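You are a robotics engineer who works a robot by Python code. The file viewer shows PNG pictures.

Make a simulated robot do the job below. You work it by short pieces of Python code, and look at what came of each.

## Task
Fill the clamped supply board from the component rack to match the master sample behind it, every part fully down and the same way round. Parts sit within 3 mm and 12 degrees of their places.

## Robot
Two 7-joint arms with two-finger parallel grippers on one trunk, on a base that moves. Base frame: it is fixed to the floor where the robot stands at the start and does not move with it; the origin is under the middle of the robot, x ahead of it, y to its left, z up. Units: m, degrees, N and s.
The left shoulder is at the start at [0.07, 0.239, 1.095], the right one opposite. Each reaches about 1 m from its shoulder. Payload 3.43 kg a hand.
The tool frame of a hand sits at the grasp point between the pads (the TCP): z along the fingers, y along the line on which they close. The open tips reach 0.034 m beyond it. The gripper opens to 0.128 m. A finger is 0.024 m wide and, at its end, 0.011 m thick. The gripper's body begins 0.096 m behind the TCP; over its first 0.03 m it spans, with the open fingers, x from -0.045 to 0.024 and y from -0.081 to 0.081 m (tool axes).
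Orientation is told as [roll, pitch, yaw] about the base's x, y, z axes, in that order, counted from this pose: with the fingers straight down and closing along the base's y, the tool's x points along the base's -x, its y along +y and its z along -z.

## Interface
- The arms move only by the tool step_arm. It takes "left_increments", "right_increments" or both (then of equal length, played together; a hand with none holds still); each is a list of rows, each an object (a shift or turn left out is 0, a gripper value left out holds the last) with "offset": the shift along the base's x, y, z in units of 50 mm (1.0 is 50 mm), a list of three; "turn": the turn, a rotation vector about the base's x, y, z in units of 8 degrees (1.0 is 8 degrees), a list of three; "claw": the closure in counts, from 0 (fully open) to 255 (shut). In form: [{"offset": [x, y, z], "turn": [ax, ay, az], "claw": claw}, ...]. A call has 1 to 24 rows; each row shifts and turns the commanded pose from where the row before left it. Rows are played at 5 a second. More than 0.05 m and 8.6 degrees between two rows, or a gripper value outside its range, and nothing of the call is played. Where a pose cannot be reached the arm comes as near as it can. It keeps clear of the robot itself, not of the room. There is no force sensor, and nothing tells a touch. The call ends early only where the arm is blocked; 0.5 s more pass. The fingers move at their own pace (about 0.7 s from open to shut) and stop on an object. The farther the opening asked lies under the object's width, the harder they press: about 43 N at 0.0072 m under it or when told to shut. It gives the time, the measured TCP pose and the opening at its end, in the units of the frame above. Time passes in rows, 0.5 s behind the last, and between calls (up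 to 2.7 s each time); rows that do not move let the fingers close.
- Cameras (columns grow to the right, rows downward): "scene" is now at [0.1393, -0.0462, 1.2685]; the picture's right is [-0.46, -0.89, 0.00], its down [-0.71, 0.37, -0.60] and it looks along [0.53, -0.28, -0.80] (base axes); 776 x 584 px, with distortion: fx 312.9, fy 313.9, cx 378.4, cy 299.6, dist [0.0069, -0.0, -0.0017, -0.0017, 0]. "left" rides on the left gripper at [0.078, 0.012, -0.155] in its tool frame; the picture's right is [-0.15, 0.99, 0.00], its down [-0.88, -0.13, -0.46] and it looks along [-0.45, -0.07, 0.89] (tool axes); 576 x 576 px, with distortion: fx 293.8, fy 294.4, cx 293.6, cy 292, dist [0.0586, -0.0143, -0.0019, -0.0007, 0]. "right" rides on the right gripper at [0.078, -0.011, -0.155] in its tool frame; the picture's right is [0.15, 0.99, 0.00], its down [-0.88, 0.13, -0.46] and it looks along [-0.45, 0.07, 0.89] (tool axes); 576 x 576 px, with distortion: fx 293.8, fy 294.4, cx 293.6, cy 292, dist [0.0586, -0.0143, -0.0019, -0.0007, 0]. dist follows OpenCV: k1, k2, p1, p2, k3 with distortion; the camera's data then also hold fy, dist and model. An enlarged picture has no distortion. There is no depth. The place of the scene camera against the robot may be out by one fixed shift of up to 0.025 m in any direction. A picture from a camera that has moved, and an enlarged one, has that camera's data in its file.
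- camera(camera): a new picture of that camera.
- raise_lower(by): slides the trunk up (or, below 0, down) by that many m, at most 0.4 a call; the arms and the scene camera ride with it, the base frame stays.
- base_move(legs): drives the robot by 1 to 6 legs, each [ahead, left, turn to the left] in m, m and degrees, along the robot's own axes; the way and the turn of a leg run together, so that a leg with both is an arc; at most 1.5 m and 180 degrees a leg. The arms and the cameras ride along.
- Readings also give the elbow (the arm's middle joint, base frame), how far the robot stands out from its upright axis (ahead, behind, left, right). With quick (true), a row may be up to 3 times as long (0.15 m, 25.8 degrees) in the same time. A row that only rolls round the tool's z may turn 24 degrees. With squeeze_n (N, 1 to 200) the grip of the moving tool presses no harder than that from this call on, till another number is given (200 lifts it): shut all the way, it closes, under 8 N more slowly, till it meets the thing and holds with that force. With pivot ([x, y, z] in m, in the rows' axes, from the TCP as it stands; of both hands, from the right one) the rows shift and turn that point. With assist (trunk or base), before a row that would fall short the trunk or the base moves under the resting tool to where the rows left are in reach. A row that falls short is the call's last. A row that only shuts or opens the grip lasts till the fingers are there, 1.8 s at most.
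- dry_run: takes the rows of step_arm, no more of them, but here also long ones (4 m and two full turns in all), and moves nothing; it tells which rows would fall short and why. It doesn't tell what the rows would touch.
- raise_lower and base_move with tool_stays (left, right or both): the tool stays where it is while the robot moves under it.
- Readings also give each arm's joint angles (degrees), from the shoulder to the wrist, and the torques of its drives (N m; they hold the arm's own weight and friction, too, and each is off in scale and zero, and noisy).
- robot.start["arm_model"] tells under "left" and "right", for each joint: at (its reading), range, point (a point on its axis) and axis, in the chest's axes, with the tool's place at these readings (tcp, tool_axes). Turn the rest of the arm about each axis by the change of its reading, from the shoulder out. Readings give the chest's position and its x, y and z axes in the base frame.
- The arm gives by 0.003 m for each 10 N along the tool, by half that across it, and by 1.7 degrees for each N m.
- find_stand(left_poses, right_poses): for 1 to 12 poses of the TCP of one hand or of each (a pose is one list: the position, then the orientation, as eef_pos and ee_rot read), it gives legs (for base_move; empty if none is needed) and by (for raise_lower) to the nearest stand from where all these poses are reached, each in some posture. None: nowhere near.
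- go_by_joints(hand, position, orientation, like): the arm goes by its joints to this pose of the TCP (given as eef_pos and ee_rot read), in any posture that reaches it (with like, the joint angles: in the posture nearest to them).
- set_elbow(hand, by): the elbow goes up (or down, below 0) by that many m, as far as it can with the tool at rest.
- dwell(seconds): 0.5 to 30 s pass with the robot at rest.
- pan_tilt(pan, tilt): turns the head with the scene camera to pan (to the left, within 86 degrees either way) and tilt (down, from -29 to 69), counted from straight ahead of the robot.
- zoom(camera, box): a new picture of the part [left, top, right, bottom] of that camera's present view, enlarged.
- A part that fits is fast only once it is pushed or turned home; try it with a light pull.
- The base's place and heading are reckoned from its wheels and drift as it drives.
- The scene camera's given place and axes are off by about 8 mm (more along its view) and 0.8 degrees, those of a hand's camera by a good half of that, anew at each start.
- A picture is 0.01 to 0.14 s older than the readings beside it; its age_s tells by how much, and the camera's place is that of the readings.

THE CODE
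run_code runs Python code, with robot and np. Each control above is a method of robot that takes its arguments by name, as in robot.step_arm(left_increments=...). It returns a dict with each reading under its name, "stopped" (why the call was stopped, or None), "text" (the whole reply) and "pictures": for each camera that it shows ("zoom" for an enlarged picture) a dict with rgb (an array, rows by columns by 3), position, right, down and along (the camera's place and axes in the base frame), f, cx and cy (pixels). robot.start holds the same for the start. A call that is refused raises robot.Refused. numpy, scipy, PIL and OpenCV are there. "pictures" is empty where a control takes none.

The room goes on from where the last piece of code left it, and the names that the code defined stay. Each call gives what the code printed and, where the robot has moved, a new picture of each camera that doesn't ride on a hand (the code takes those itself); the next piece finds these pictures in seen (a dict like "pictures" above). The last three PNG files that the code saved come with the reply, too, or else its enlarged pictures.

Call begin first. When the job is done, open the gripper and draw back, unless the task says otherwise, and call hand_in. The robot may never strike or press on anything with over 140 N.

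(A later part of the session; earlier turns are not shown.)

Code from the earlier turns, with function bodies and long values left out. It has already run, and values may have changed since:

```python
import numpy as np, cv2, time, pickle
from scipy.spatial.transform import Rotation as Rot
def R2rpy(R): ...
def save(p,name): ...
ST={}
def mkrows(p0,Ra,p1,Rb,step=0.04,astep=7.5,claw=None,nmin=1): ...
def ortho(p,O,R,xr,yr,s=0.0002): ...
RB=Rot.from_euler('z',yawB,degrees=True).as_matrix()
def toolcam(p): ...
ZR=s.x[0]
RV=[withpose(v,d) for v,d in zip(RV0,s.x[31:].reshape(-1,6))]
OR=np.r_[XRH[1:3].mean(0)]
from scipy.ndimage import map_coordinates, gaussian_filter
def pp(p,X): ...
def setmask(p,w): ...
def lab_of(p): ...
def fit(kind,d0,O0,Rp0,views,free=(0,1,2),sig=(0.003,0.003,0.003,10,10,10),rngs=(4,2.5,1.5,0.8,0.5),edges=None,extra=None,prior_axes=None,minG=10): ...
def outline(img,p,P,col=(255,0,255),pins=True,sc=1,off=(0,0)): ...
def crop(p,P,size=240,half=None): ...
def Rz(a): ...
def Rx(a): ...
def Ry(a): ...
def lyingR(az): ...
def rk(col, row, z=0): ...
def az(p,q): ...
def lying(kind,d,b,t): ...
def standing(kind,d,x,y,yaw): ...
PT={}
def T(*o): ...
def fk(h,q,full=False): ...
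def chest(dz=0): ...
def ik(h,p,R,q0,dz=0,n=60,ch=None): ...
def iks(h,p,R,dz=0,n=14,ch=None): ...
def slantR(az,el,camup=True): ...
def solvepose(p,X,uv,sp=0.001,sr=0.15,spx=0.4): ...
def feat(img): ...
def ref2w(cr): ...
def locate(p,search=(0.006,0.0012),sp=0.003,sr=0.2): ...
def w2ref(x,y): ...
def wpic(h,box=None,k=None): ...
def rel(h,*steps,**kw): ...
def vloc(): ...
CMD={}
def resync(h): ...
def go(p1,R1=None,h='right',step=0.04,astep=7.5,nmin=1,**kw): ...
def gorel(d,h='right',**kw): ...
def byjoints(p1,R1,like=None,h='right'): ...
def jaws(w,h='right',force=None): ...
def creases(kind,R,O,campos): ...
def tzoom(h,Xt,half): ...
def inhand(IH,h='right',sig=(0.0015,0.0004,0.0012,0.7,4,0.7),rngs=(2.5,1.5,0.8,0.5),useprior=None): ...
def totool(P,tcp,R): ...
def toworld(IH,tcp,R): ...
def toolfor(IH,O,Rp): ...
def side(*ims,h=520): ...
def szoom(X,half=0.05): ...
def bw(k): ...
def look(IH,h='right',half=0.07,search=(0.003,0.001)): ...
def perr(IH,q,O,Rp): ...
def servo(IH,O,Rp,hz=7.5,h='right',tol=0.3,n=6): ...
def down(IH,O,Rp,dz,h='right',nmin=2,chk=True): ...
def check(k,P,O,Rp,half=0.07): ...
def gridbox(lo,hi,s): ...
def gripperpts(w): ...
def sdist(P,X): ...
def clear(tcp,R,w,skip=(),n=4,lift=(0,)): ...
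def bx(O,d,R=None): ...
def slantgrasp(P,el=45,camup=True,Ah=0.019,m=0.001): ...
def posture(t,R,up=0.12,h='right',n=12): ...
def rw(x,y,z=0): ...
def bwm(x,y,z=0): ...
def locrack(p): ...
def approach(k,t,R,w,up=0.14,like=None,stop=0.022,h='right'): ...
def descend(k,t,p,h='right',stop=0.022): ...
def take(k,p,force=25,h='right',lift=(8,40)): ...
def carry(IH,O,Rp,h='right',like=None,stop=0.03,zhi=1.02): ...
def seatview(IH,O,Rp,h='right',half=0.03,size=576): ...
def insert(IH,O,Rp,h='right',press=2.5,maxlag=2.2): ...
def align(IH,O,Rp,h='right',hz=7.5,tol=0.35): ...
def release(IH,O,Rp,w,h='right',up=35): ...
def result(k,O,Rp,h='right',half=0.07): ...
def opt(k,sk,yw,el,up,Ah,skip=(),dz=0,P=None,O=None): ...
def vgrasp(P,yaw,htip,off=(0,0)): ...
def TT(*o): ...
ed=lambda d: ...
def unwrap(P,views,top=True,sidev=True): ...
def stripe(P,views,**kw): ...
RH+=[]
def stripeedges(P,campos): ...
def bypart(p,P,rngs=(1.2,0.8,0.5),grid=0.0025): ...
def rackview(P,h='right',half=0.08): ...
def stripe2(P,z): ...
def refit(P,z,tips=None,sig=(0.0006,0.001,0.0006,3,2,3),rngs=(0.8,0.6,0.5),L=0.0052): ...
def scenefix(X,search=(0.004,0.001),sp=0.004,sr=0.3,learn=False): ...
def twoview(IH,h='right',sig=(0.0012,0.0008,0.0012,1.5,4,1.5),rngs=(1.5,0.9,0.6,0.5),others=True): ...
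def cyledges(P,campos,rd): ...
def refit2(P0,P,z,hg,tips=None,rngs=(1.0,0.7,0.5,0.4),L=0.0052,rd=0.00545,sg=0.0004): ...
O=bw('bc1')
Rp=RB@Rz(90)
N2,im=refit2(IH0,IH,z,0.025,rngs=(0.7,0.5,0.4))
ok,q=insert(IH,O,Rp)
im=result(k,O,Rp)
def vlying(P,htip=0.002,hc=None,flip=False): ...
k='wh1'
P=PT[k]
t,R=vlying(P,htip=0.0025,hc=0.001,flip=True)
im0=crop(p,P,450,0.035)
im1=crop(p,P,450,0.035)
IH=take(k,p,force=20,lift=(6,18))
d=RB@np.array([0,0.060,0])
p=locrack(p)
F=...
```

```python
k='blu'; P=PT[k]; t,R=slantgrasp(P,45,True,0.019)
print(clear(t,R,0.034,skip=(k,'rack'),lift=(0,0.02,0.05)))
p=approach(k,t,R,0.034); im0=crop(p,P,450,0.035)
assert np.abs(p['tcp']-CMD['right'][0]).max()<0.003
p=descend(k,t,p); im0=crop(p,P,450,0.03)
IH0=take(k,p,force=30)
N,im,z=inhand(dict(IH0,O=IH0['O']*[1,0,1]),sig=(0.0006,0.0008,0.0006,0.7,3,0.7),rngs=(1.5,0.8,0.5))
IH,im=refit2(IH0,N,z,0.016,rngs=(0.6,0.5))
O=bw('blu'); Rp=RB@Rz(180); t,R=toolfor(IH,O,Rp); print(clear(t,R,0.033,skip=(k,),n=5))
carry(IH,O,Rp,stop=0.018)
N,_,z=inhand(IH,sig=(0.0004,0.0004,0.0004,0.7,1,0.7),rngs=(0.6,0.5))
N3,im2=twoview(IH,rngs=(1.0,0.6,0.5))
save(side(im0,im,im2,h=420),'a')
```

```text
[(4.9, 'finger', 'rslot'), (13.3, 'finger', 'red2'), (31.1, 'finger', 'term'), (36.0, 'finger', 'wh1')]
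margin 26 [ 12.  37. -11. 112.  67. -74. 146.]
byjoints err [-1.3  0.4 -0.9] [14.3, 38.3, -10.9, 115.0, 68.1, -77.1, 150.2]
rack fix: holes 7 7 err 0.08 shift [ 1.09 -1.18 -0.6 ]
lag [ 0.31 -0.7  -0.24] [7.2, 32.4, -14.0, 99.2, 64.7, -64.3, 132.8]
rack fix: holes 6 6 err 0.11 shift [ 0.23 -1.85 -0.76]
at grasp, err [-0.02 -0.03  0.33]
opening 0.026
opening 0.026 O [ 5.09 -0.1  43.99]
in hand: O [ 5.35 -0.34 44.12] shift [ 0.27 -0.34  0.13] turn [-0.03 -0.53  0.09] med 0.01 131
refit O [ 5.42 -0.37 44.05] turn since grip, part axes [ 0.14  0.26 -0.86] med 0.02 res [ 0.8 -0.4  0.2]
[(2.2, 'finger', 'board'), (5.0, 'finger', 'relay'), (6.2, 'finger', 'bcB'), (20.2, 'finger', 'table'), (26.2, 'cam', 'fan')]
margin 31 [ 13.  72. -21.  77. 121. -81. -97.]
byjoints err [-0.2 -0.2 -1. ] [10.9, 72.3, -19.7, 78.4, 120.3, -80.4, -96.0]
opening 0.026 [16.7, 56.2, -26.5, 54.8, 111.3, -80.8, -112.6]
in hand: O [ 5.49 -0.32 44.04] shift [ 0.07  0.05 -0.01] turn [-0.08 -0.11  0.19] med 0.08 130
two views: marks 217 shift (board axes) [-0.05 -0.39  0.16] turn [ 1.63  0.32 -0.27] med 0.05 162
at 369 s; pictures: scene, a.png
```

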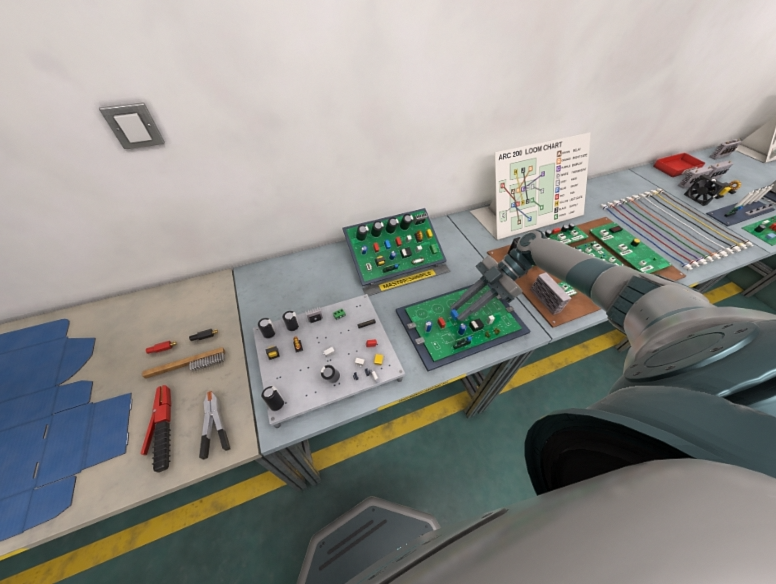

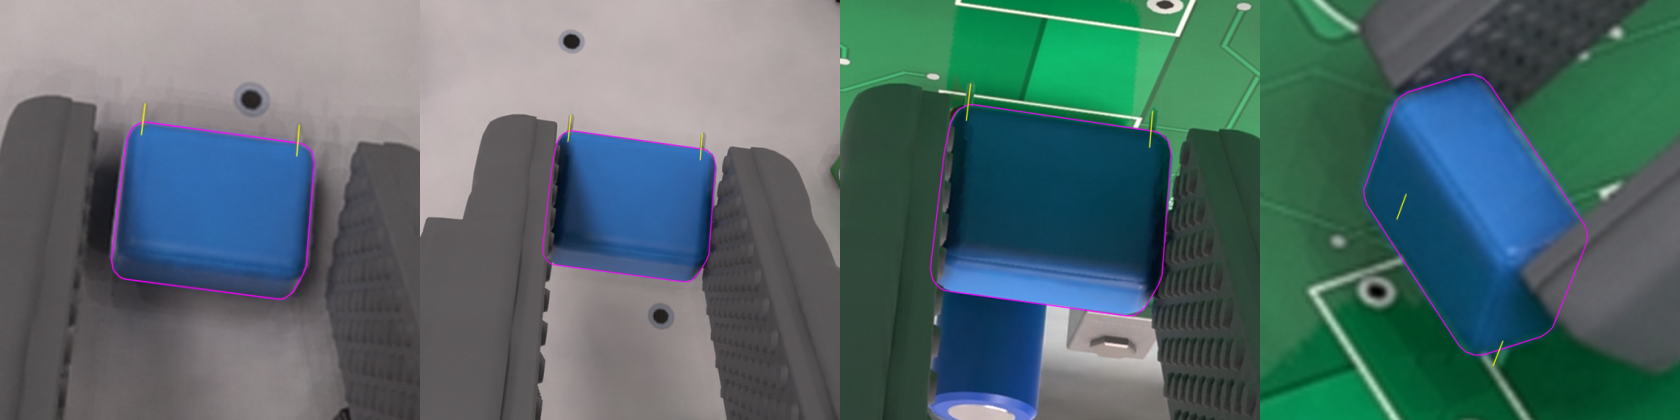

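```python
def avg(A,B,w=0.5):
    N=dict(A); N.update(O=A['O']*(1-w)+B['O']*w,R=Rot.from_matrix([A['R'],B['R']]).mean([1-w,w]).as_matrix()); return N
def finish(k,IH,O,Rp,w,up=40,**kw):
    q=align(IH,O,Rp); im=seatview(IH,O,Rp)
    ok,q=insert(IH,O,Rp,**kw); print('seated',ok); ims=[im,seatview(IH,O,Rp)]
    if ok: release(IH,O,Rp,w,up=up); ims.append(result(k,O,Rp))
    save(side(*ims,h=460),'a'); return ok
IH=avg(IH,N3)
finish(k,IH,O,Rp,0.032)
```

```text
servo [-0.57 -0.42 11.33] [0.06 0.28 0.26] 82
servo [-0.55  0.15  8.03] [-0.09 -0.15 -0.25] 82
servo [0.06 0.09 8.2 ] [ 0.01 -0.07  0.28] 83
down 2.0 -> seat err [0.33 0.03 5.61] [-0.   -0.05  0.28] lag [0.11 0.16 0.92] open 0.026
down 2.0 -> seat err [-0.33  0.13  4.  ] [-0.   -0.06  0.25] lag [-0.57  0.26  1.31] open 0.026
down 2.0 -> seat err [0.03 0.28 1.47] [ 0.02 -0.04  0.24] lag [-0.19  0.39  0.76] open 0.026
down 2.0 -> seat err [0.21 0.32 0.34] [ 0.09 -0.08  0.27] lag [-0.03  0.38  1.61] open 0.026
down 2.0 -> seat err [0.24 0.31 0.32] [ 0.22 -0.11  0.31] lag [-0.    0.29  3.53] open 0.026
down 2.0 -> seat err [0.28 0.29 0.29] [ 0.46 -0.18  0.37] lag [0.02 0.11 5.38] open 0.026
seated True
open 0.0319
at 380 s; pictures: scene, a.png
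```

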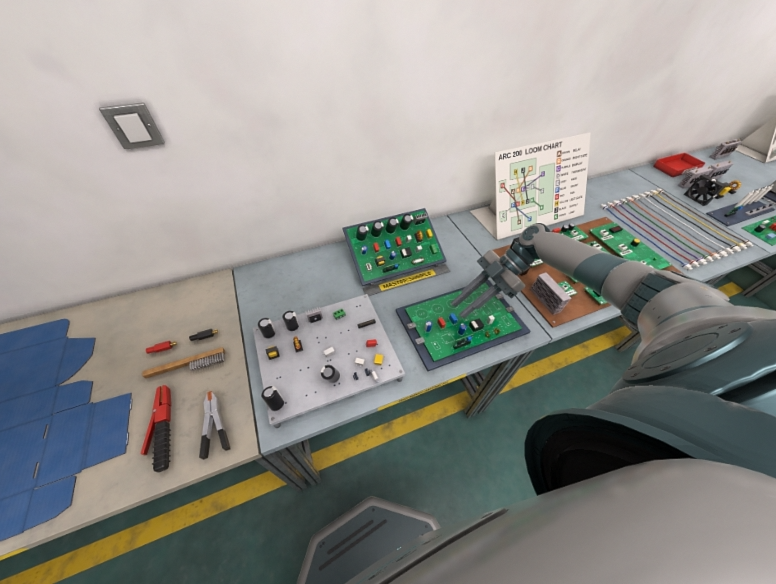

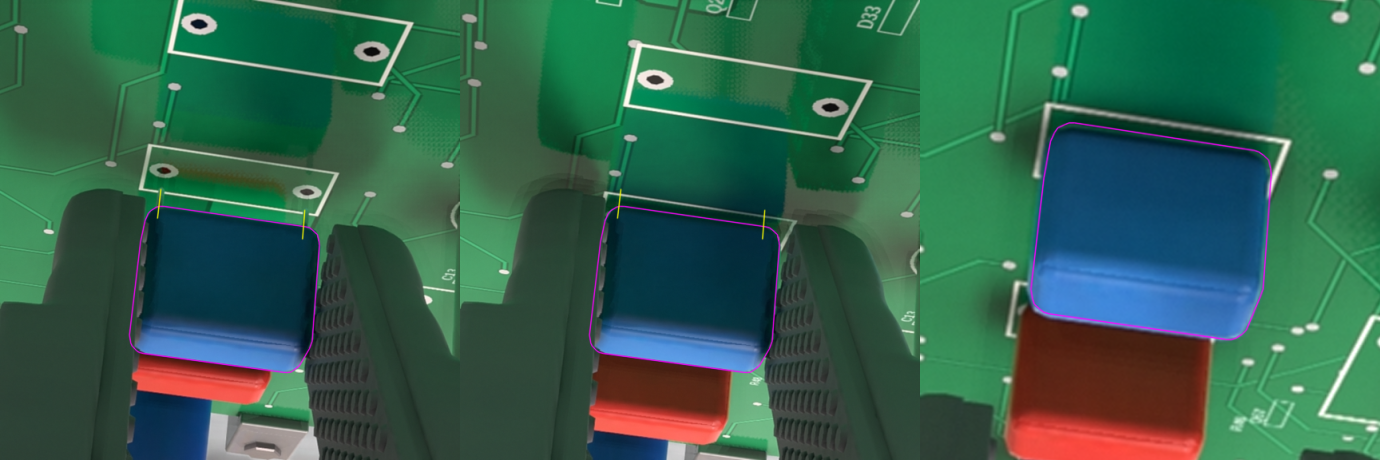

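```python
def slantpick(k,Ah,w,hg,camup=True,el=45,force=30):
    P=PT[k]; t,R=slantgrasp(P,el,camup,Ah)
    c=clear(t,R,w,skip=(k,'rack'),lift=(0,0.02,0.05),n=3); print(c); assert c[0][0]>1.2
    p=approach(k,t,R,w)
    assert np.abs(p['tcp']-CMD['right'][0]).max()<0.003
    p=descend(k,t,p); im0=crop(p,P,450,0.03)
    assert np.abs(p['tcp']-t).max()<0.0015
    IH0=take(k,p,force=force)
    N,im,z=inhand(dict(IH0,O=IH0['O']*[1,0,1]),sig=(0.0006,0.0008,0.0006,0.7,3,0.7),rngs=(1.5,0.8,0.5))
    IH,im=refit2(IH0,N,z,hg,rngs=(0.6,0.5))
    return IH0,IH,[im0,im]
RH+=[rw(70.2,-65.2-11.25)]
k='wh1'
IH0,IH,ims=slantpick(k,0.021,0.022,0.017)
O=bw('whA'); Rp=RB@Rz(0); t,R=toolfor(IH,O,Rp); c=clear(t,R,0.022,skip=(k,),n=5); print(c); assert c[0][0]>1.2
carry(IH,O,Rp,stop=0.018)
N,im,z=inhand(IH,sig=(0.0004,0.0004,0.0004,0.7,1,0.7),rngs=(0.6,0.5))
save(side(*ims,im,szoom(O),h=420),'a')
```

```text
[(28.4, 'finger', 'CC'), (29.4, 'finger', 'conn'), (43.9, 'finger', 'red2')]
margin 44 [ 45.  50. -60. 100.  99. -60. 121.]
byjoints err [-0.5 -0.4  0. ] [46.0, 51.3, -58.2, 103.8, 99.3, -61.6, 124.6]
rack fix: holes 3 2 err 0.06 shift [ 0.92 -0.6   0.09]
by part: shift [ 0.93 -0.42 -0.  ] med 0.06 70
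lag [ 0.03 -0.52 -0.26] [36.1, 44.1, -59.7, 87.8, 97.7, -55.8, 108.2]
rack fix: holes 4 3 err 0.07 shift [ 1.12 -1.16 -0.43]
at grasp, err [ 0.66 -0.61  0.07]
opening 0.0131
opening 0.0131 O [ 6.55 -0.57 45.85]
in hand: O [ 6.91 -0.24 45.85] shift [ 0.36 -0.24  0.  ] turn [-0.02  3.16  0.  ] med 0.11 48
refit O [ 7.42 -0.35 44.99] turn since grip, part axes [ 4.11  0.61 -0.13] med 0.03 res [ 0.1 -0.3  0.1]
[(3.6, 'finger', 'board'), (7.7, 'finger', 'relay'), (16.0, 'finger', 'bcB'), (17.9, 'finger', 'wh2'), (21.6, 'finger', 'table')]
margin 18 [ 22.  -5.  30. 109. -60. -94.  47.]
Traceback (most recent call last):
  File "code70", line 17, in <module>
    carry(IH,O,Rp,stop=0.018)
    ~~~~~^^^^^^^^^^^^^^^^^^^^
Refused: it found no way there; nothing moved
at 398 s; pictures: scene, 769_zoom.png, 772_zoom.png, 777_zoom.png
```

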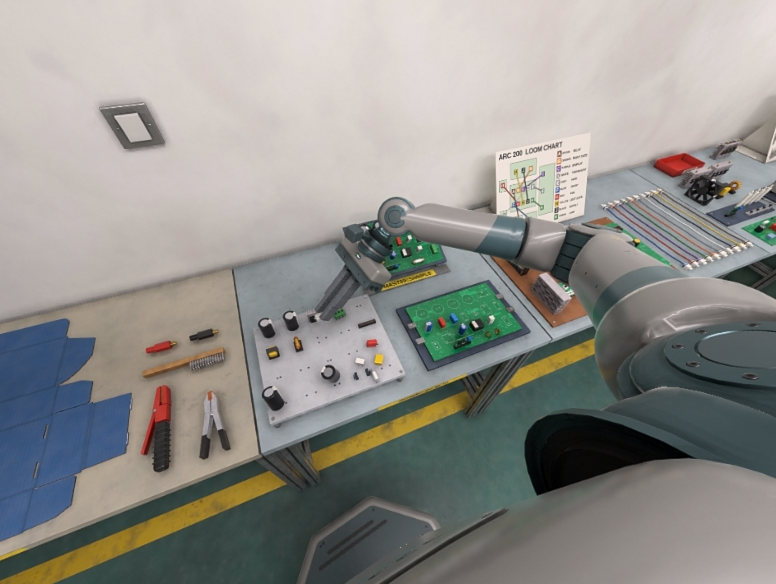

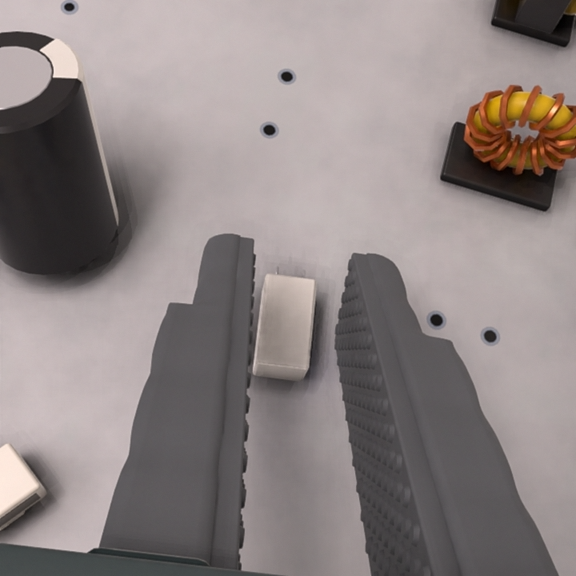

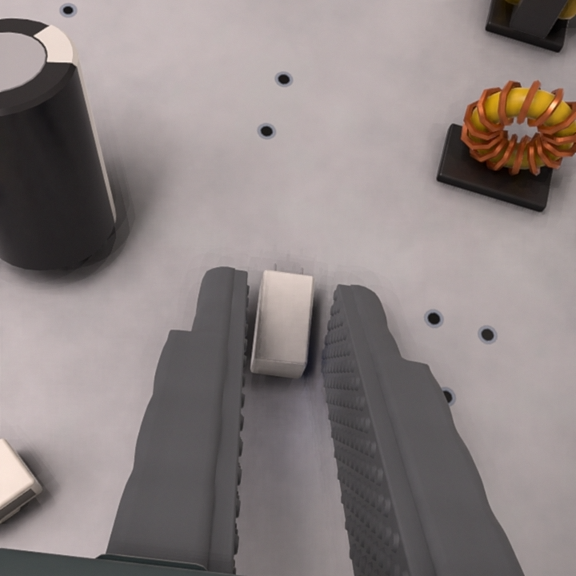

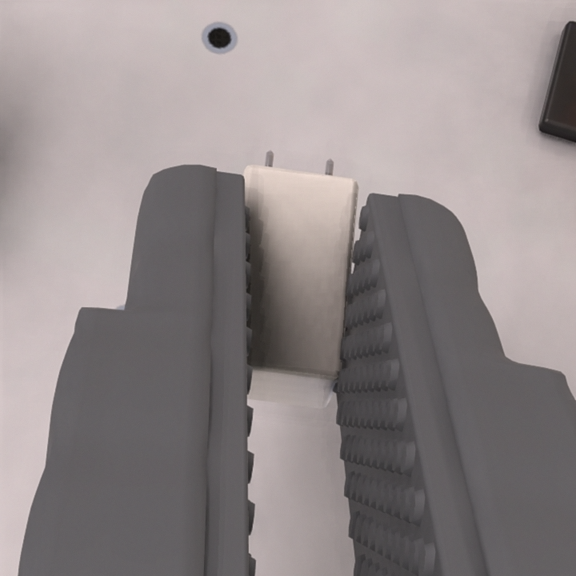

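```python
t,R=toolfor(IH0,O,Rp)
for o in iks('right',t,R,n=25): print(o[0].round(),round(o[1]),o[2].round(2), ik('right',[t[0],t[1],0.98],R,o[0])[0].round())
print(ST['right_joint angles'])
p0,Ra=CMD['right']; hi=np.array([t[0],t[1],0.98])
print(robot.dry_run(right_increments=mkrows(p0,Ra,hi,R)+mkrows(hi,R,t,R))['text'])
```

```text
[  58.   52. -107.   88. -136.   88.  -25.] 27 [ 0.23 -0.56  1.24] [  80.   60. -117.  106. -127.   97.  -25.]
[ 11.   5.  19.  88. -43. -89.  76.] 26 [ 0.1  -0.28  0.98] [ 21.  -5.  32. 106. -55. -94.  49.]
[  12.    2.   23.   88.  134.   87. -107.] 25 [ 0.11 -0.27  0.98] [  21.   -5.   32.  106.  124.   94. -131.]
[ 43.  53. -82.  88.  34. -96. 146.] 19 [ 0.19 -0.56  1.19] [  69.   62. -103.  106.   48. -103.  151.]
[  24.   48.  -50.   88.   17. -103.  130.] 12 [ 0.13 -0.54  1.12] [  66.   63.  -97.  106.   47. -104.  149.]
[  10.   30.  -13.   88.  -12. -104.  104.] 11 [ 0.09 -0.44  1.03] [ 21.  -4.  31. 106. -55. -95.  50.]
[ 22. -12.  47.  88. -62. -69.  60.] 11 [ 0.17 -0.17  1.01] [ 21.  -5.  32. 106. -55. -94.  49.]
[ 73. -12. 133.  88.  26.   6. -89.] 11 [ 0.39 -0.17  1.25] [ 93. -13. 137. 106.  20.   2. -97.]
[ 76. -10. 138.  88. -22.   6. -45.] 9 [ 0.4  -0.19  1.27] [ 93. -12. 138. 106. -24.   2. -53.]
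[44.7, 50.6, -57.7, 102.7, 98.5, -61.7, 123.9]
every row is in reach
at 398 s; pictures: scene
```

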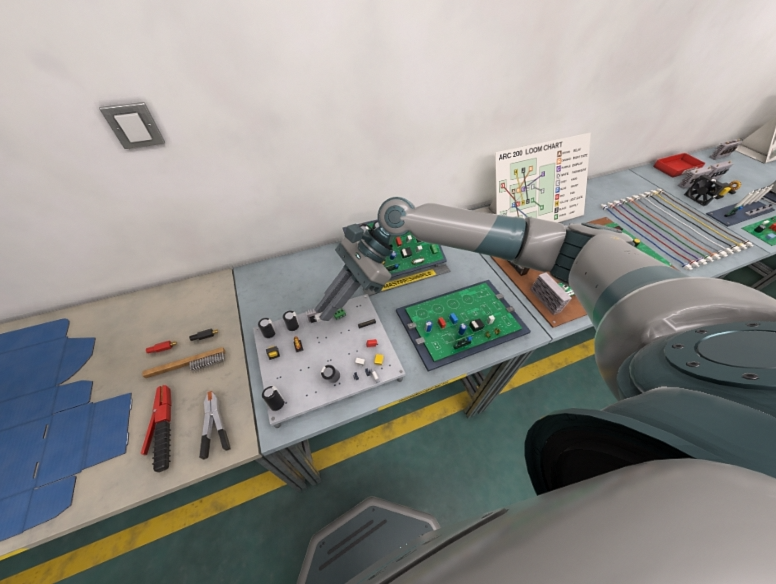

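```python
go(hi,R); print(ST['right_joint angles']); go(t+[0,0,0.03]); print(ST['right_joint angles'])
N,im,z=inhand(dict(IH0,O=IH0['O']*[1,0,1]),sig=(0.0006,0.0008,0.0006,0.7,3,0.7),rngs=(1.0,0.7,0.5))
IH,im2=refit2(IH0,N,z,0.017,rngs=(0.6,0.5))
save(side(im,im2,szoom(O),h=520),'a')
```

```text
[55.5, 62.8, -84.1, 106.2, 42.2, -108.5, 145.4]
[48.0, 55.8, -87.1, 92.7, 36.8, -97.7, 147.9]
in hand: O [ 6.88 -0.2  45.74] shift [ 0.33 -0.2  -0.11] turn [-0.02  1.04  0.03] med 0.07 79
refit O [ 6.97 -0.21 45.58] turn since grip, part axes [ 1.27  0.31 -0.23] med 0.06 res [ 0.4 -0.2 -0. ]
at 402 s; pictures: scene, a.png
```

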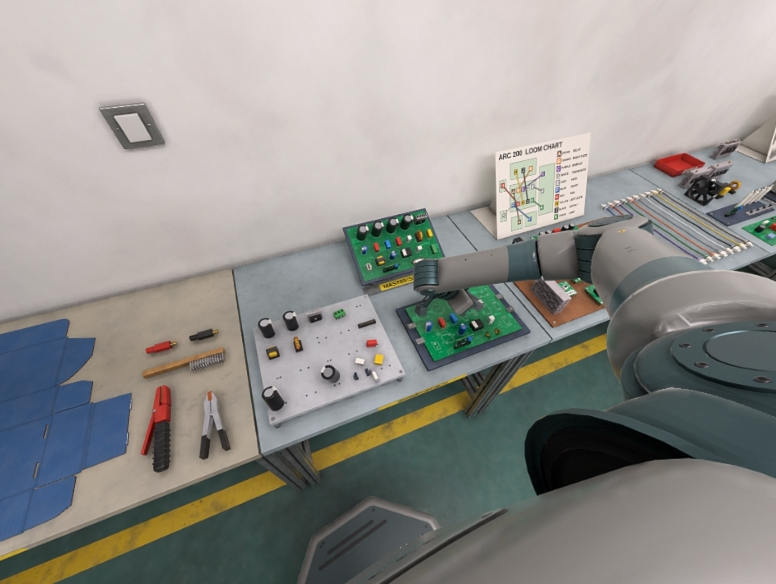

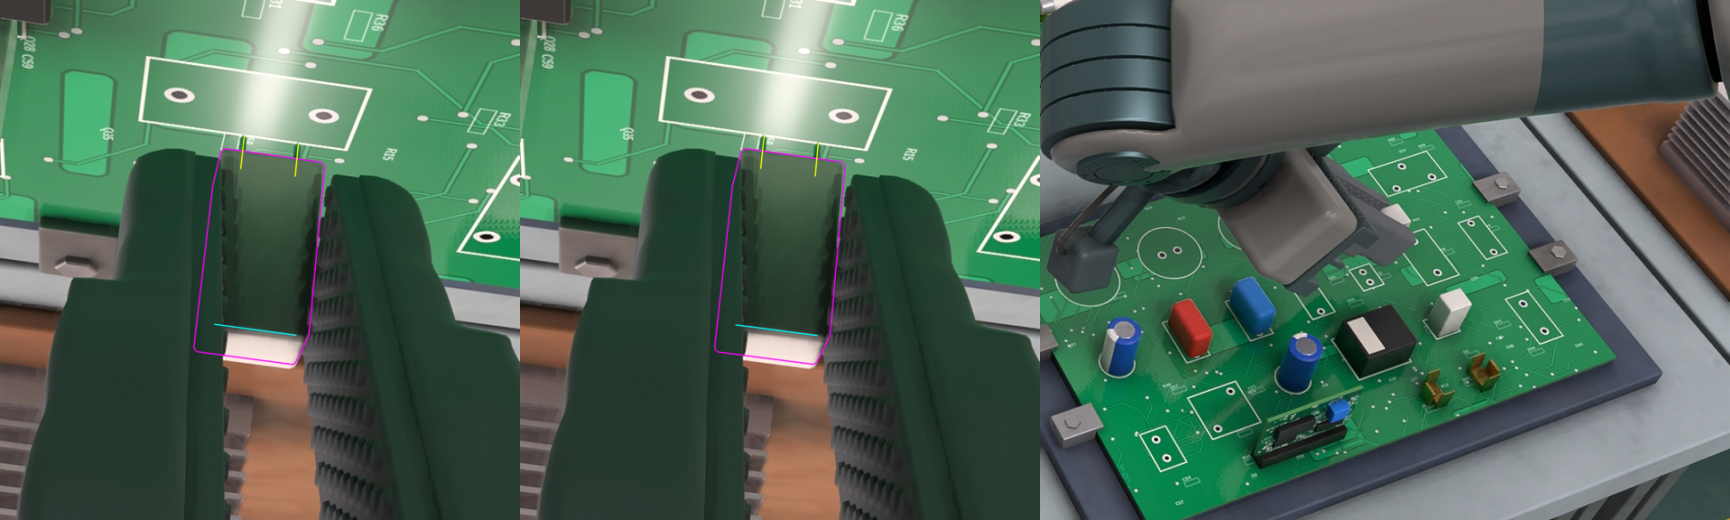

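```python
IH=dict(N,R=IH0['R']); IH['O']=N['O']+np.array([-0.0001,-0.0001,0.0002])
finish(k,IH,O,Rp,0.021)
```

```text
servo [ 0.69  0.82 11.98] [ 0.27 -0.05 -0.02] 94
servo [-0.43  0.94  7.83] [-0.17  0.21  0.  ] 89
servo [-0.39  0.68  7.89] [ 0.11 -0.4  -0.01] 89
servo [0.19 0.67 6.77] [ 0.3   0.11 -0.01] 80
servo [-0.05 -0.18  7.13] [-0.17  0.34 -0.  ] 83
down 2.0 -> seat err [ 0.07 -0.09  5.6 ] [-0.11  0.36  0.03] lag [ 0.69 -1.13  0.61] open 0.0131
down 2.0 -> seat err [-0.3  -0.46  3.6 ] [-0.17  0.34 -0.01] lag [ 0.33 -1.45  0.58] open 0.0131
locate: few marks 3
Traceback (most recent call last):
  File "code73", line 3, in <module>
    finish(k,IH,O,Rp,0.021)
    ~~~~~~^^^^^^^^^^^^^^^^^
  File "code69", line 6, in finish
    ok,q=insert(IH,O,Rp,**kw); print('seated',ok); ims=[im,seatview(IH,O,Rp)]
         ~~~~~~^^^^^^^^^^^^^^
RuntimeError: no fix
at 411 s; pictures: scene, 807_zoom.png, 809_zoom.png, 811_zoom.png
```

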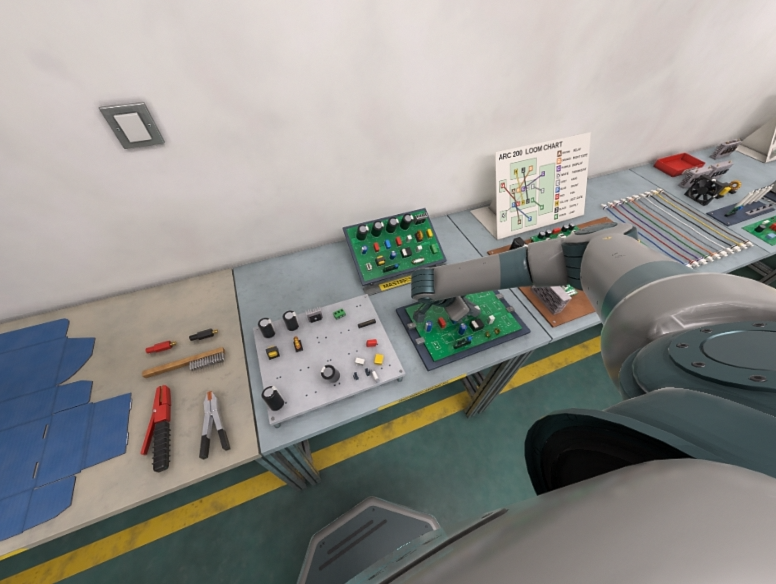

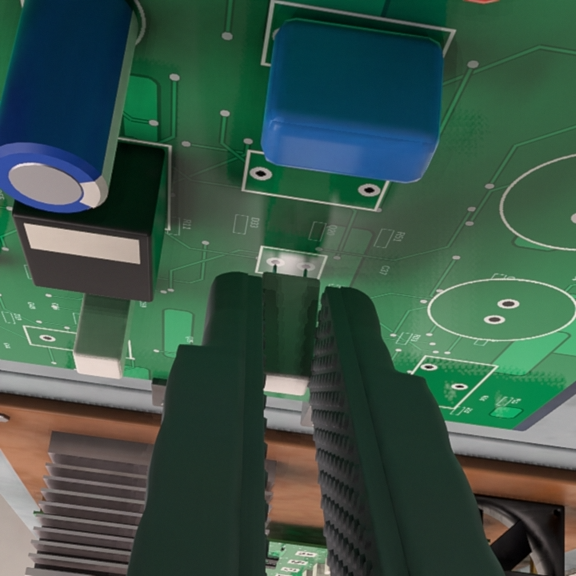

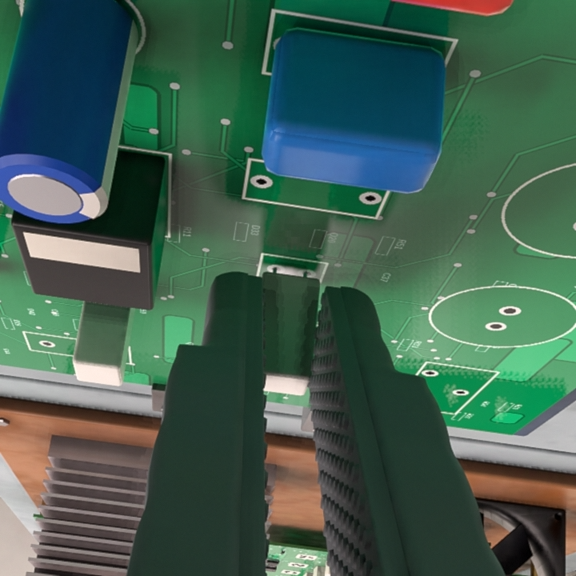

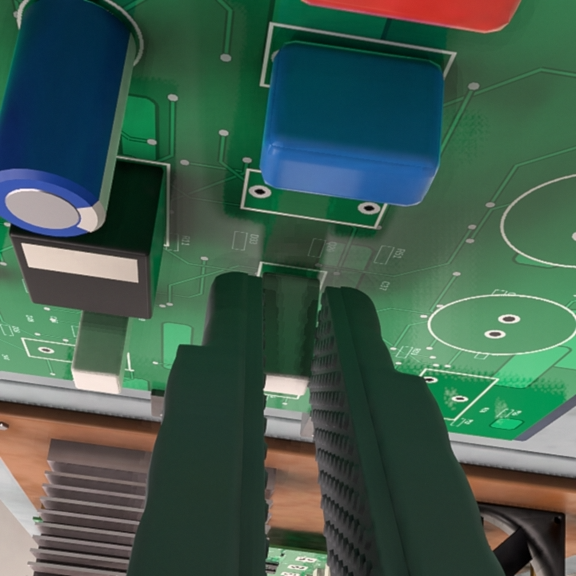

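```python
def look(IH,h='right',half=0.07,search=(0.003,0.001)):
    p=tzoom(h,IH['O'],half); q=locate(p,search=search)
    if q['inl']<15: q=locate(p,search=(0.008,0.0015))
    if q['inl']<8: raise RuntimeError('no fix')
    return q
q=look(IH); print(perr(IH,q,O,Rp))
ok,q=insert(IH,O,Rp); print(ok); ims=[seatview(IH,O,Rp)]
if ok: release(IH,O,Rp,0.021,up=40); ims.append(result(k,O,Rp))
save(side(*ims,h=460),'a')
# the connector: refit with its own size
P=PT['conn']; F=fit('box',P['d'],P['O'],P['R'],RV,free=(0,1,2),rngs=(1.0,0.7,0.5)); print(F['d']*1000,(F['O']-OR)@RB*1000,F['R'],F['med'])
save(np.hstack([crop(v,dict(F,pins=P['pins']),280) for v in RV]),'b')
```

```text
(array([-0.2548, -0.1032,  1.522 ]), array([-0.2265,  0.349 , -0.0067]))
down 2.0 -> seat err [-0.28 -0.03 -0.01] [-0.23  0.38 -0.01] lag [ 0.37 -0.99  0.94] open 0.0131
down 2.0 -> seat err [-0.28 -0.14 -0.02] [-0.55  0.26 -0.04] lag [ 0.31 -0.87  2.78] open 0.0131
True
open 0.0211
[21.7983 11.5466 13.6121  0.7   ] [-41.6733 -68.0317   8.2293] [[ 0.7002 -0.0383  0.7129]
 [ 0.7135  0.003  -0.7006]
 [ 0.0247  0.9993  0.0294]] 0.07468233808468465
at 415 s; pictures: scene, a.png, b.png
```

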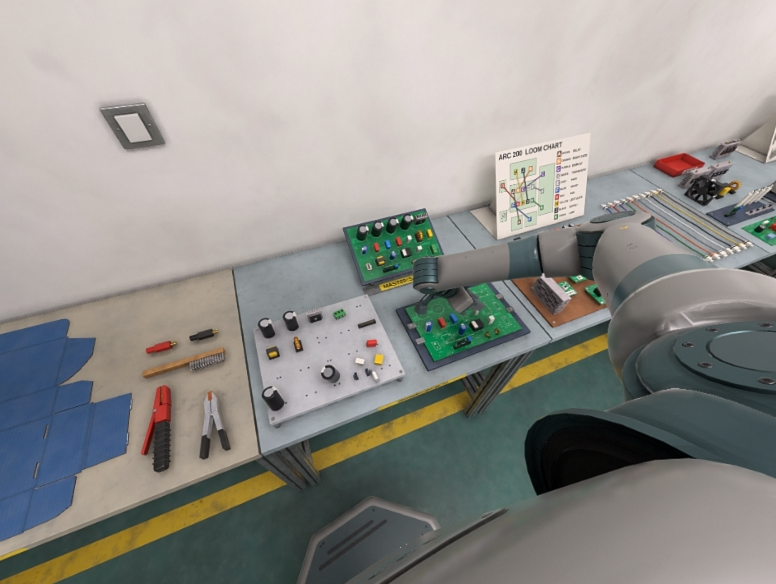

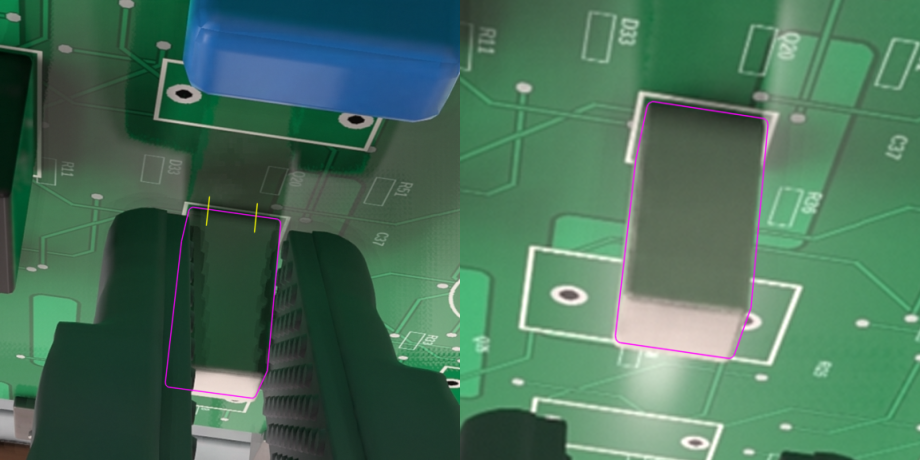

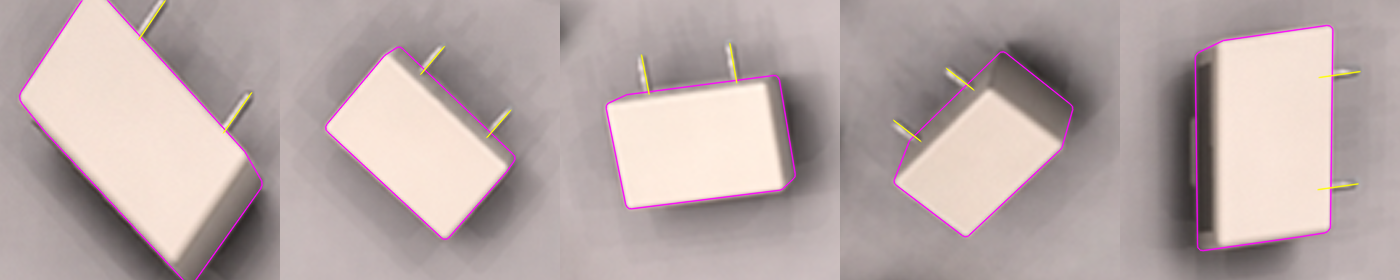

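```python
k='conn'; P=PT[k]; d=np.array([22,12,14,0.7])/1000
a_=np.degrees(np.arctan2(P['R'][1,2],P['R'][0,2])); O_=F['O'].copy(); O_[2]=ZR+0.008
F=fit('box',d,O_,lyingR(a_),RV,free=(),sig=(0.001,0.0005,0.001,3,3,0.5),rngs=(1.0,0.7,0.5)); print((F['O']-OR)@RB*1000,F['R'],F['med'])
P.update(d=d,O=F['O'],R=F['R'])
t,R=slantgrasp(P,45,True,0.0183)
print(clear(t,R,0.030,skip=(k,'rack'),lift=(0,0.02,0.05)))
go(CMD['right'][0]+[0,0,0.08])
p=approach(k,t,R,0.030)
save(side(crop(p,P,500,0.025),crop(RV[2],P,500),crop(RV[3],P,500),h=500),'a')
```

```text
[-41.9614 -68.0268   7.5638] [[ 0.7001 -0.0002  0.714 ]
 [ 0.714   0.0075 -0.7001]
 [-0.0052  1.      0.0054]] 0.10373288077856516
[(7.6, 'finger', 'yel'), (7.8, 'finger', 'rclips'), (9.4, 'finger', 'red2'), (11.6, 'finger', 'fuse')]
margin 33 [ 66.  47. -87.  86. 120. -82.  76.]
byjoints err [ 0.7  0.6 -0.7] [65.6, 48.3, -82.4, 89.8, 118.8, -84.8, 79.9]
rack fix: holes 3 3 err 0.04 shift [ 0.33 -1.14 -0.23]
lag [ 0.19 -0.88 -0.19] [56.0, 40.7, -86.4, 73.1, 115.0, -78.7, 65.7]
at 421 s; pictures: scene, a.png
```

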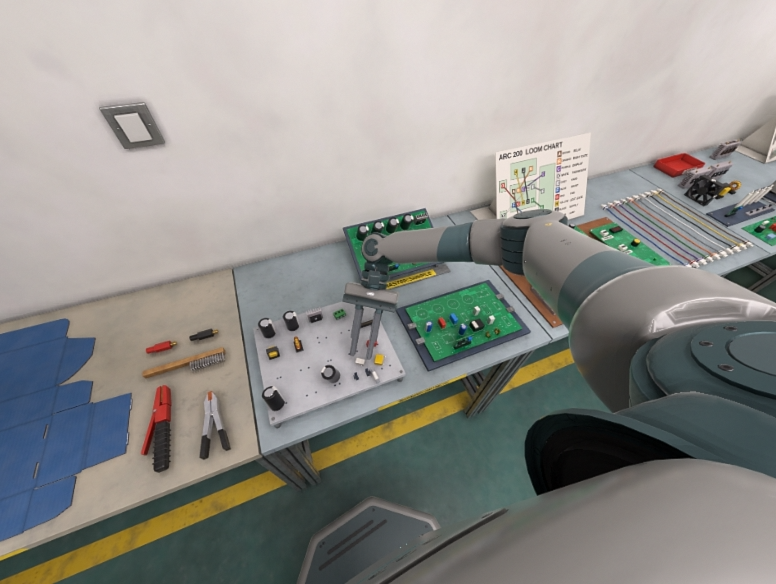

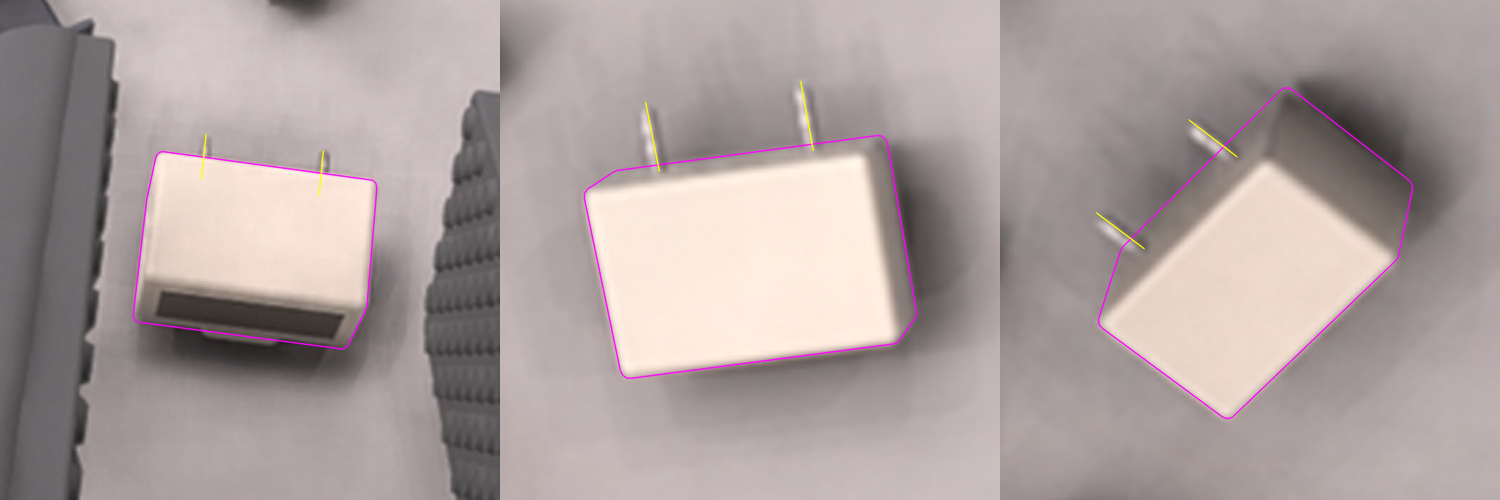

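```python
P['O'][2]=ZR+0.00805; P['O']+=P['R'][:,2]*0.0002
p=descend(k,t,p); im0=crop(p,P,450,0.025)
IH0=take(k,p,force=35)
N,im,z=inhand(dict(IH0,O=IH0['O']*[1,0,1]),sig=(0.0006,0.0008,0.0006,0.7,3,0.7),rngs=(1.2,0.8,0.5))
IH,im=refit2(IH0,N,z,0.011,rngs=(0.6,0.5))
O=bw('conn'); Rp=RB.copy(); t,R=toolfor(IH,O,Rp); c=clear(t,R,0.028,skip=(k,),n=6); print(c)
go([CMD['right'][0][0],CMD['right'][0][1],0.98])
for o in iks('right',t,R,n=25): print(o[0].round(),round(o[1]),o[2].round(2), ik('right',[t[0],t[1],0.93],R,o[0])[0].round())
p0,Ra=CMD['right']; hi=np.array([t[0],t[1],0.93])
print(robot.dry_run(right_increments=mkrows(p0,Ra,hi,R)+mkrows(hi,R,t,R))['text'])
save(side(im0,im),'a')
```

```text
rack fix: holes 4 4 err 0.18 shift [ 0.99 -0.42 -0.55]
at grasp, err [ 0.64  0.03 -0.27]
opening 0.0208
opening 0.0208 O [ 6.18 -0.57 41.95]
in hand: O [ 6.31  0.   41.47] shift [ 0.14  0.   -0.48] turn [-0.02  5.56  0.05] med 0.07 149
refit O [ 6.66 -0.   40.75] turn since grip, part axes [ 5.89 -0.12 -0.19] med 0.08 res [-0.7  0.  -0.9]
[(-4.2, 'cam', 'rclips'), (0.2, 'finger', 'board'), (0.4, 'finger', 'clampL'), (4.9, 'cam', 'rack'), (11.4, 'cam', 'fuse'), (16.3, 'cam', 'CC')]
[  65.   32. -124.   94. -123.   98.   -0.] 17 [ 0.33 -0.44  1.22] [  79.   35. -129.  108. -115.  102.    4.]
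[  4.  -6.   4.  94. -57. -98.  87.] 17 [ 0.05 -0.19  0.97] [   6.  -12.    8.  108.  -65. -102.   71.]
[  4.  -7.   5.  94. 122.  97. -93.] 16 [ 0.05 -0.19  0.97] [   6.  -12.    8.  108.  115.  101. -110.]
[  45.   38.  -92.   94.   36. -114.  164.] 1 [ 0.24 -0.47  1.14] [  62.   42. -105.  108.   53. -115.  172.]
right hand would fall short: row 15 (row 15: joint 6, 7 at its end (1 is at the shoulder); short by 0.005 m and 3.0 degrees; another posture of the arm reaches the last pose; with assist the robot looks for a place from which the rows are in reach)
at 428 s; pictures: scene, a.png
```

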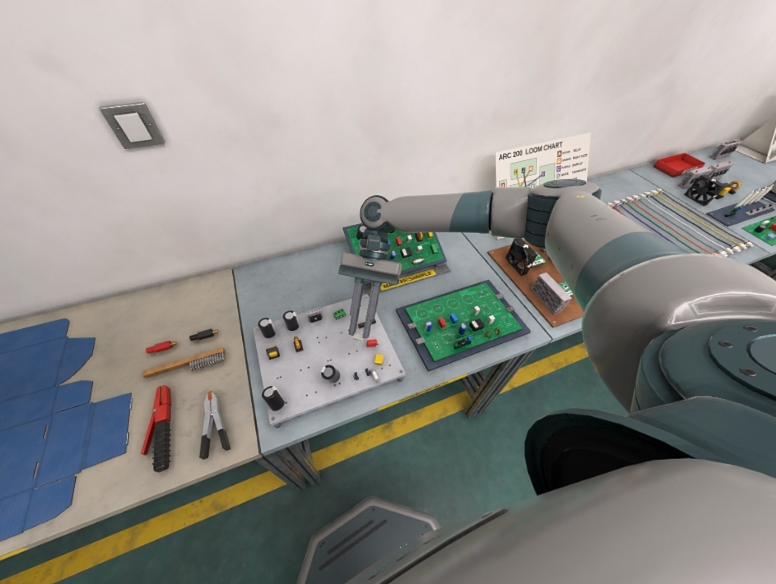

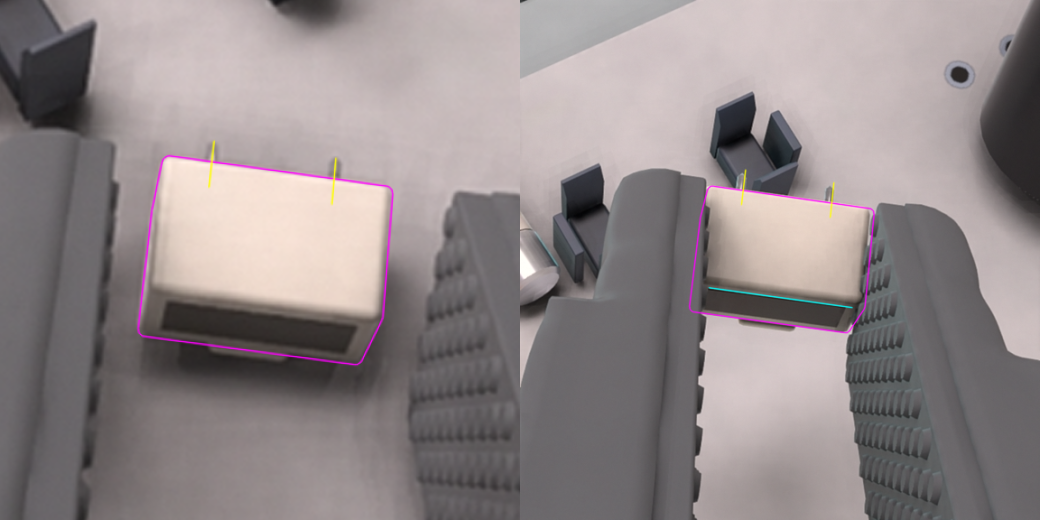

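```python
def silfit(P0,P,z,hg,tips=None,**kw):
    d=P['d'].copy(); Q=dict(P); Q['d']=d.copy(); global creases
    old=creases; creases=lambda *a: None
    try: return refit2(P0,Q,z,hg,tips=tips,**kw)
    finally: creases=old
IH,im=silfit(IH0,dict(IH0,O=IH0['O']*[1,0.5,1]),z,0.011,rngs=(0.6,0.5,0.4))
t,R=toolfor(IH,O,Rp); c=clear(t,R,0.028,skip=(k,),n=6); print(c)
q1=ik('right',t,R,[65,32,-124,94,-123,98,0]); print(q1[0].round(),q1[2])
for zz in (0.97,1.0): r_=ik('right',[t[0],t[1],zz],R,q1[0]); print(zz,r_[0].round(),r_[1],r_[2])
save(im,'a')
```

```text
refit O [ 6.36 -0.05 41.39] turn since grip, part axes [ 3.51  0.06 -0.1 ] med 0.01 res [-0.7 -0.  -0.2]
[(-1.8, 'cam', 'rclips'), (0.6, 'finger', 'board'), (0.8, 'finger', 'clampL'), (14.1, 'cam', 'rack'), (16.4, 'cam', 'fuse'), (18.6, 'finger', 'table')]
[  66.   34. -124.   96. -124.   97.   -0.] 18.256467596354994
0.97 [  84.   38. -130.  114. -112.  102.    4.] 3.1213351734875363e-16 13.421274535271777
1.0 [  88.   38. -131.  117. -110.  102.    4.] 4.2043979696251043e-16 12.771535344622421
at 428 s; pictures: a.png
```

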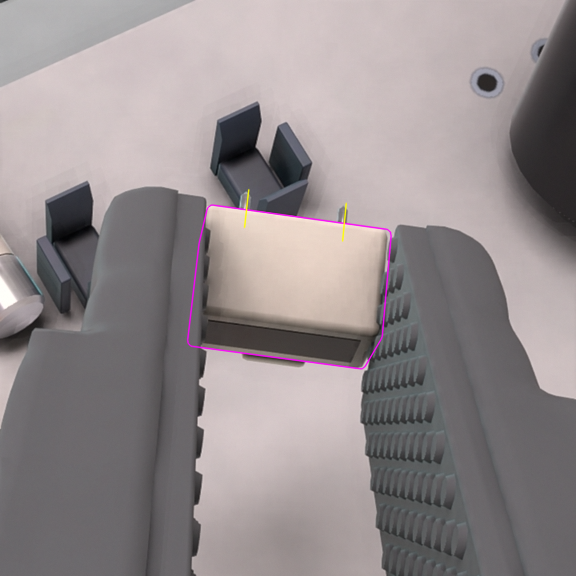

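```python
def topprof(P,v):
    ts=np.arange(-0.009,0.0095,0.00005); xs=np.linspace(-0.003,0.003,25)
    G=np.array([[x,t_,P['d'][2]] for t_ in ts for x in xs]); uv=pp(v,P['O']+G@P['R'].T)
    g=map_coordinates(v['rgb'].astype(float).mean(2),[uv[:,1],uv[:,0]],order=3).reshape(len(ts),-1).mean(1)
    d=np.gradient(gaussian_filter(g,3)); m=ts<0; a=np.where(m&(ts>-0.0062),d,0).argmin(); b=np.where(~m&(ts<0.0058),d,0).argmax()
    return ts[a]*1000,ts[b]*1000,(ts[b]-ts[a])*1000,g
pre=topprof(dict(P),p); A=topprof(dict(IH0,O=IH0['O']*[1,0,1]),z); B=topprof(IH,z)
print(np.round(pre[:3],2),np.round(A[:3],2),np.round(B[:3],2))
pt=toolcam(p); pt['tcp']=np.zeros(3); pt['R']=np.eye(3); pt.pop('_lab',None)
_=silfit(IH0,IH0,pt,0.011,rngs=(0.6,0.5,0.4))
save(side(ortho(p,P['O']+P['R'][:,2]*0.014,P['R']@Rz(90),(-0.03,0.02),(-0.015,0.015),0.0001),ortho(z,IH0['O']*[1,0,1]+IH0['R'][:,2]*0.014,IH0['R']@Rz(90),(-0.03,0.02),(-0.015,0.015),0.0001),h=500),'a')
```

```text
[-3.15  4.1   7.25] [-3.95  3.4   7.35] [-3.6  5.   8.6]
refit O [ 6.32 -0.83 41.83] turn since grip, part axes [ 1.41 -0.13  1.37] med 0.08 res [-0.1 -1.4  0.2]
at 428 s; pictures: a.png
```

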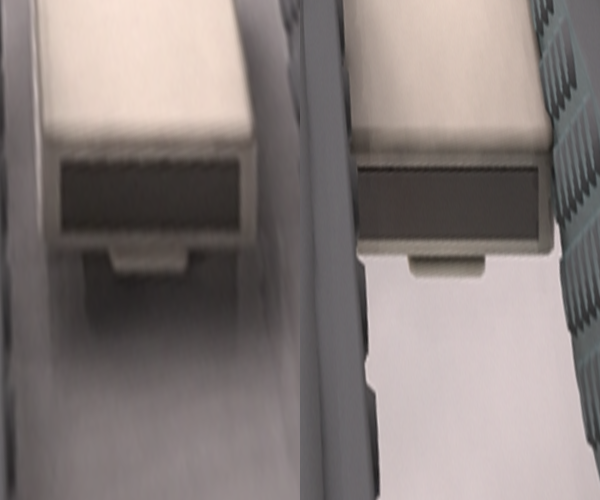

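```python
Fz=fit('box',IH0['d'],IH0['O']*[1,0,1],IH0['R'],[z],free=(),sig=(0.0004,0.0008,0.0004,0.3,0.05,0.3),prior_axes=np.eye(3),rngs=(0.6,0.5)); print(Fz['O']*1000,IH0['O']*1000)
IH=dict(IH0,O=Fz['O']+[0,-0.00025,0])
t,R=toolfor(IH,O,Rp); c=clear(t,R,0.028,skip=(k,),n=6); print(c)
go([CMD['right'][0][0],CMD['right'][0][1]-0.08,1.03])
byjoints(np.array([t[0],t[1],1.0]),R,[88,38,-131,117,-110,102,4])
print(robot.dry_run(right_increments=mkrows(CMD['right'][0],R,t-[0,0,0.004],R))['text'])
go(t+[0,0,0.04]); print(ST['right_joint angles'],ST['right_opening'])
zz=toolcam(tzoom('right',IH['O']+IH['R'][:,2]*0.007,0.029)); im=zz['rgb'].copy(); outline(im,zz,IH)
save(side(im,szoom(CMD['right'][0]+R@np.array([0.08,0,-0.17]),0.06)),'a')
```

```text
[ 5.8754 -0.0027 42.0582] [ 6.1781 -0.5712 41.9485]
[(1.4, 'finger', 'board'), (1.5, 'finger', 'clampL'), (11.9, 'cam', 'rclips'), (19.4, 'finger', 'table'), (21.8, 'finger', 'bcA'), (24.0, 'cam', 'fuse')]
Traceback (most recent call last):
  File "code79", line 6, in <module>
    byjoints(np.array([t[0],t[1],1.0]),R,[88,38,-131,117,-110,102,4])
    ~~~~~~~~^^^^^^^^^^^^^^^^^^^^^^^^^^^^^^^^^^^^^^^^^^^^^^^^^^^^^^^^^
Refused: it found no way there; nothing moved
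at 429 s; pictures: scene
```

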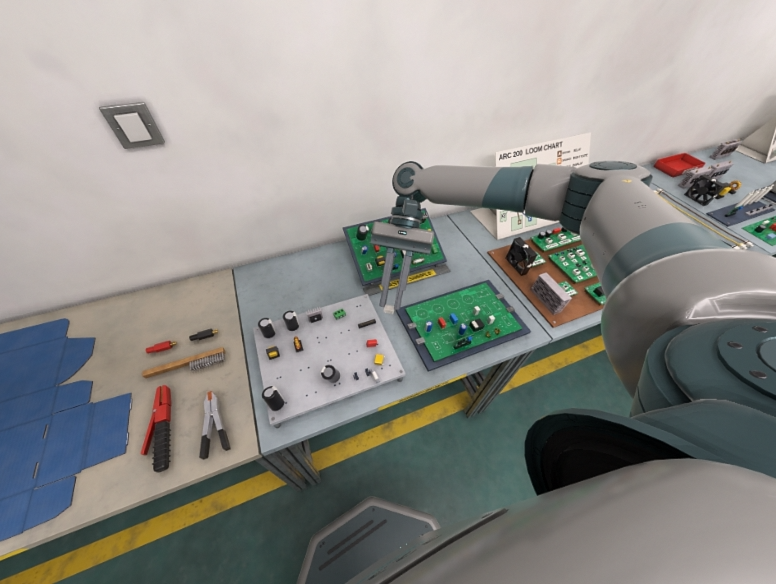

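```python
def wfk(q):
    c,A=chest(); P_,Rt,pts,ax=fk('right',q,True); return c+A@P_,A@Rt,c+pts@A.T
def pathinfo(qa,qb):
    L=[wfk(np.array(qa)*(1-s)+np.array(qb)*s) for s in np.linspace(0,1,15)]; T_=np.array([l[0] for l in L])
    print('tcp min',T_.min(0).round(2),'max',T_.max(0).round(2),'wrist z',min(l[2][5][2] for l in L).round(2),'elbow z',min(l[2][3][2] for l in L).round(2))
q0=np.array(ST['right_joint angles']); print(q0)
qa=[70,48,-105,110,110,-15,60]; qb=[75,45,-118,112,-105,15,10]; qc=[88,38,-131,117,-110,102,4]
for u,v in ((q0,qa),(qa,qb),(qb,qc)): pathinfo(u,v)
```

```text
[ 65.3  53.7 -81.8  85.  119.9 -90.3  71.3]
tcp min [ 0.42 -0.3   0.99] max [ 0.46 -0.06  1.03] wrist z 1.14 elbow z 1.28
tcp min [ 0.41 -0.08  0.95] max [ 0.48 -0.05  1.02] wrist z 1.12 elbow z 1.28
tcp min [ 0.35 -0.39  0.9 ] max [ 0.41 -0.08  1.  ] wrist z 1.12 elbow z 1.3
at 429 s; pictures: none, as the robot has not moved
```

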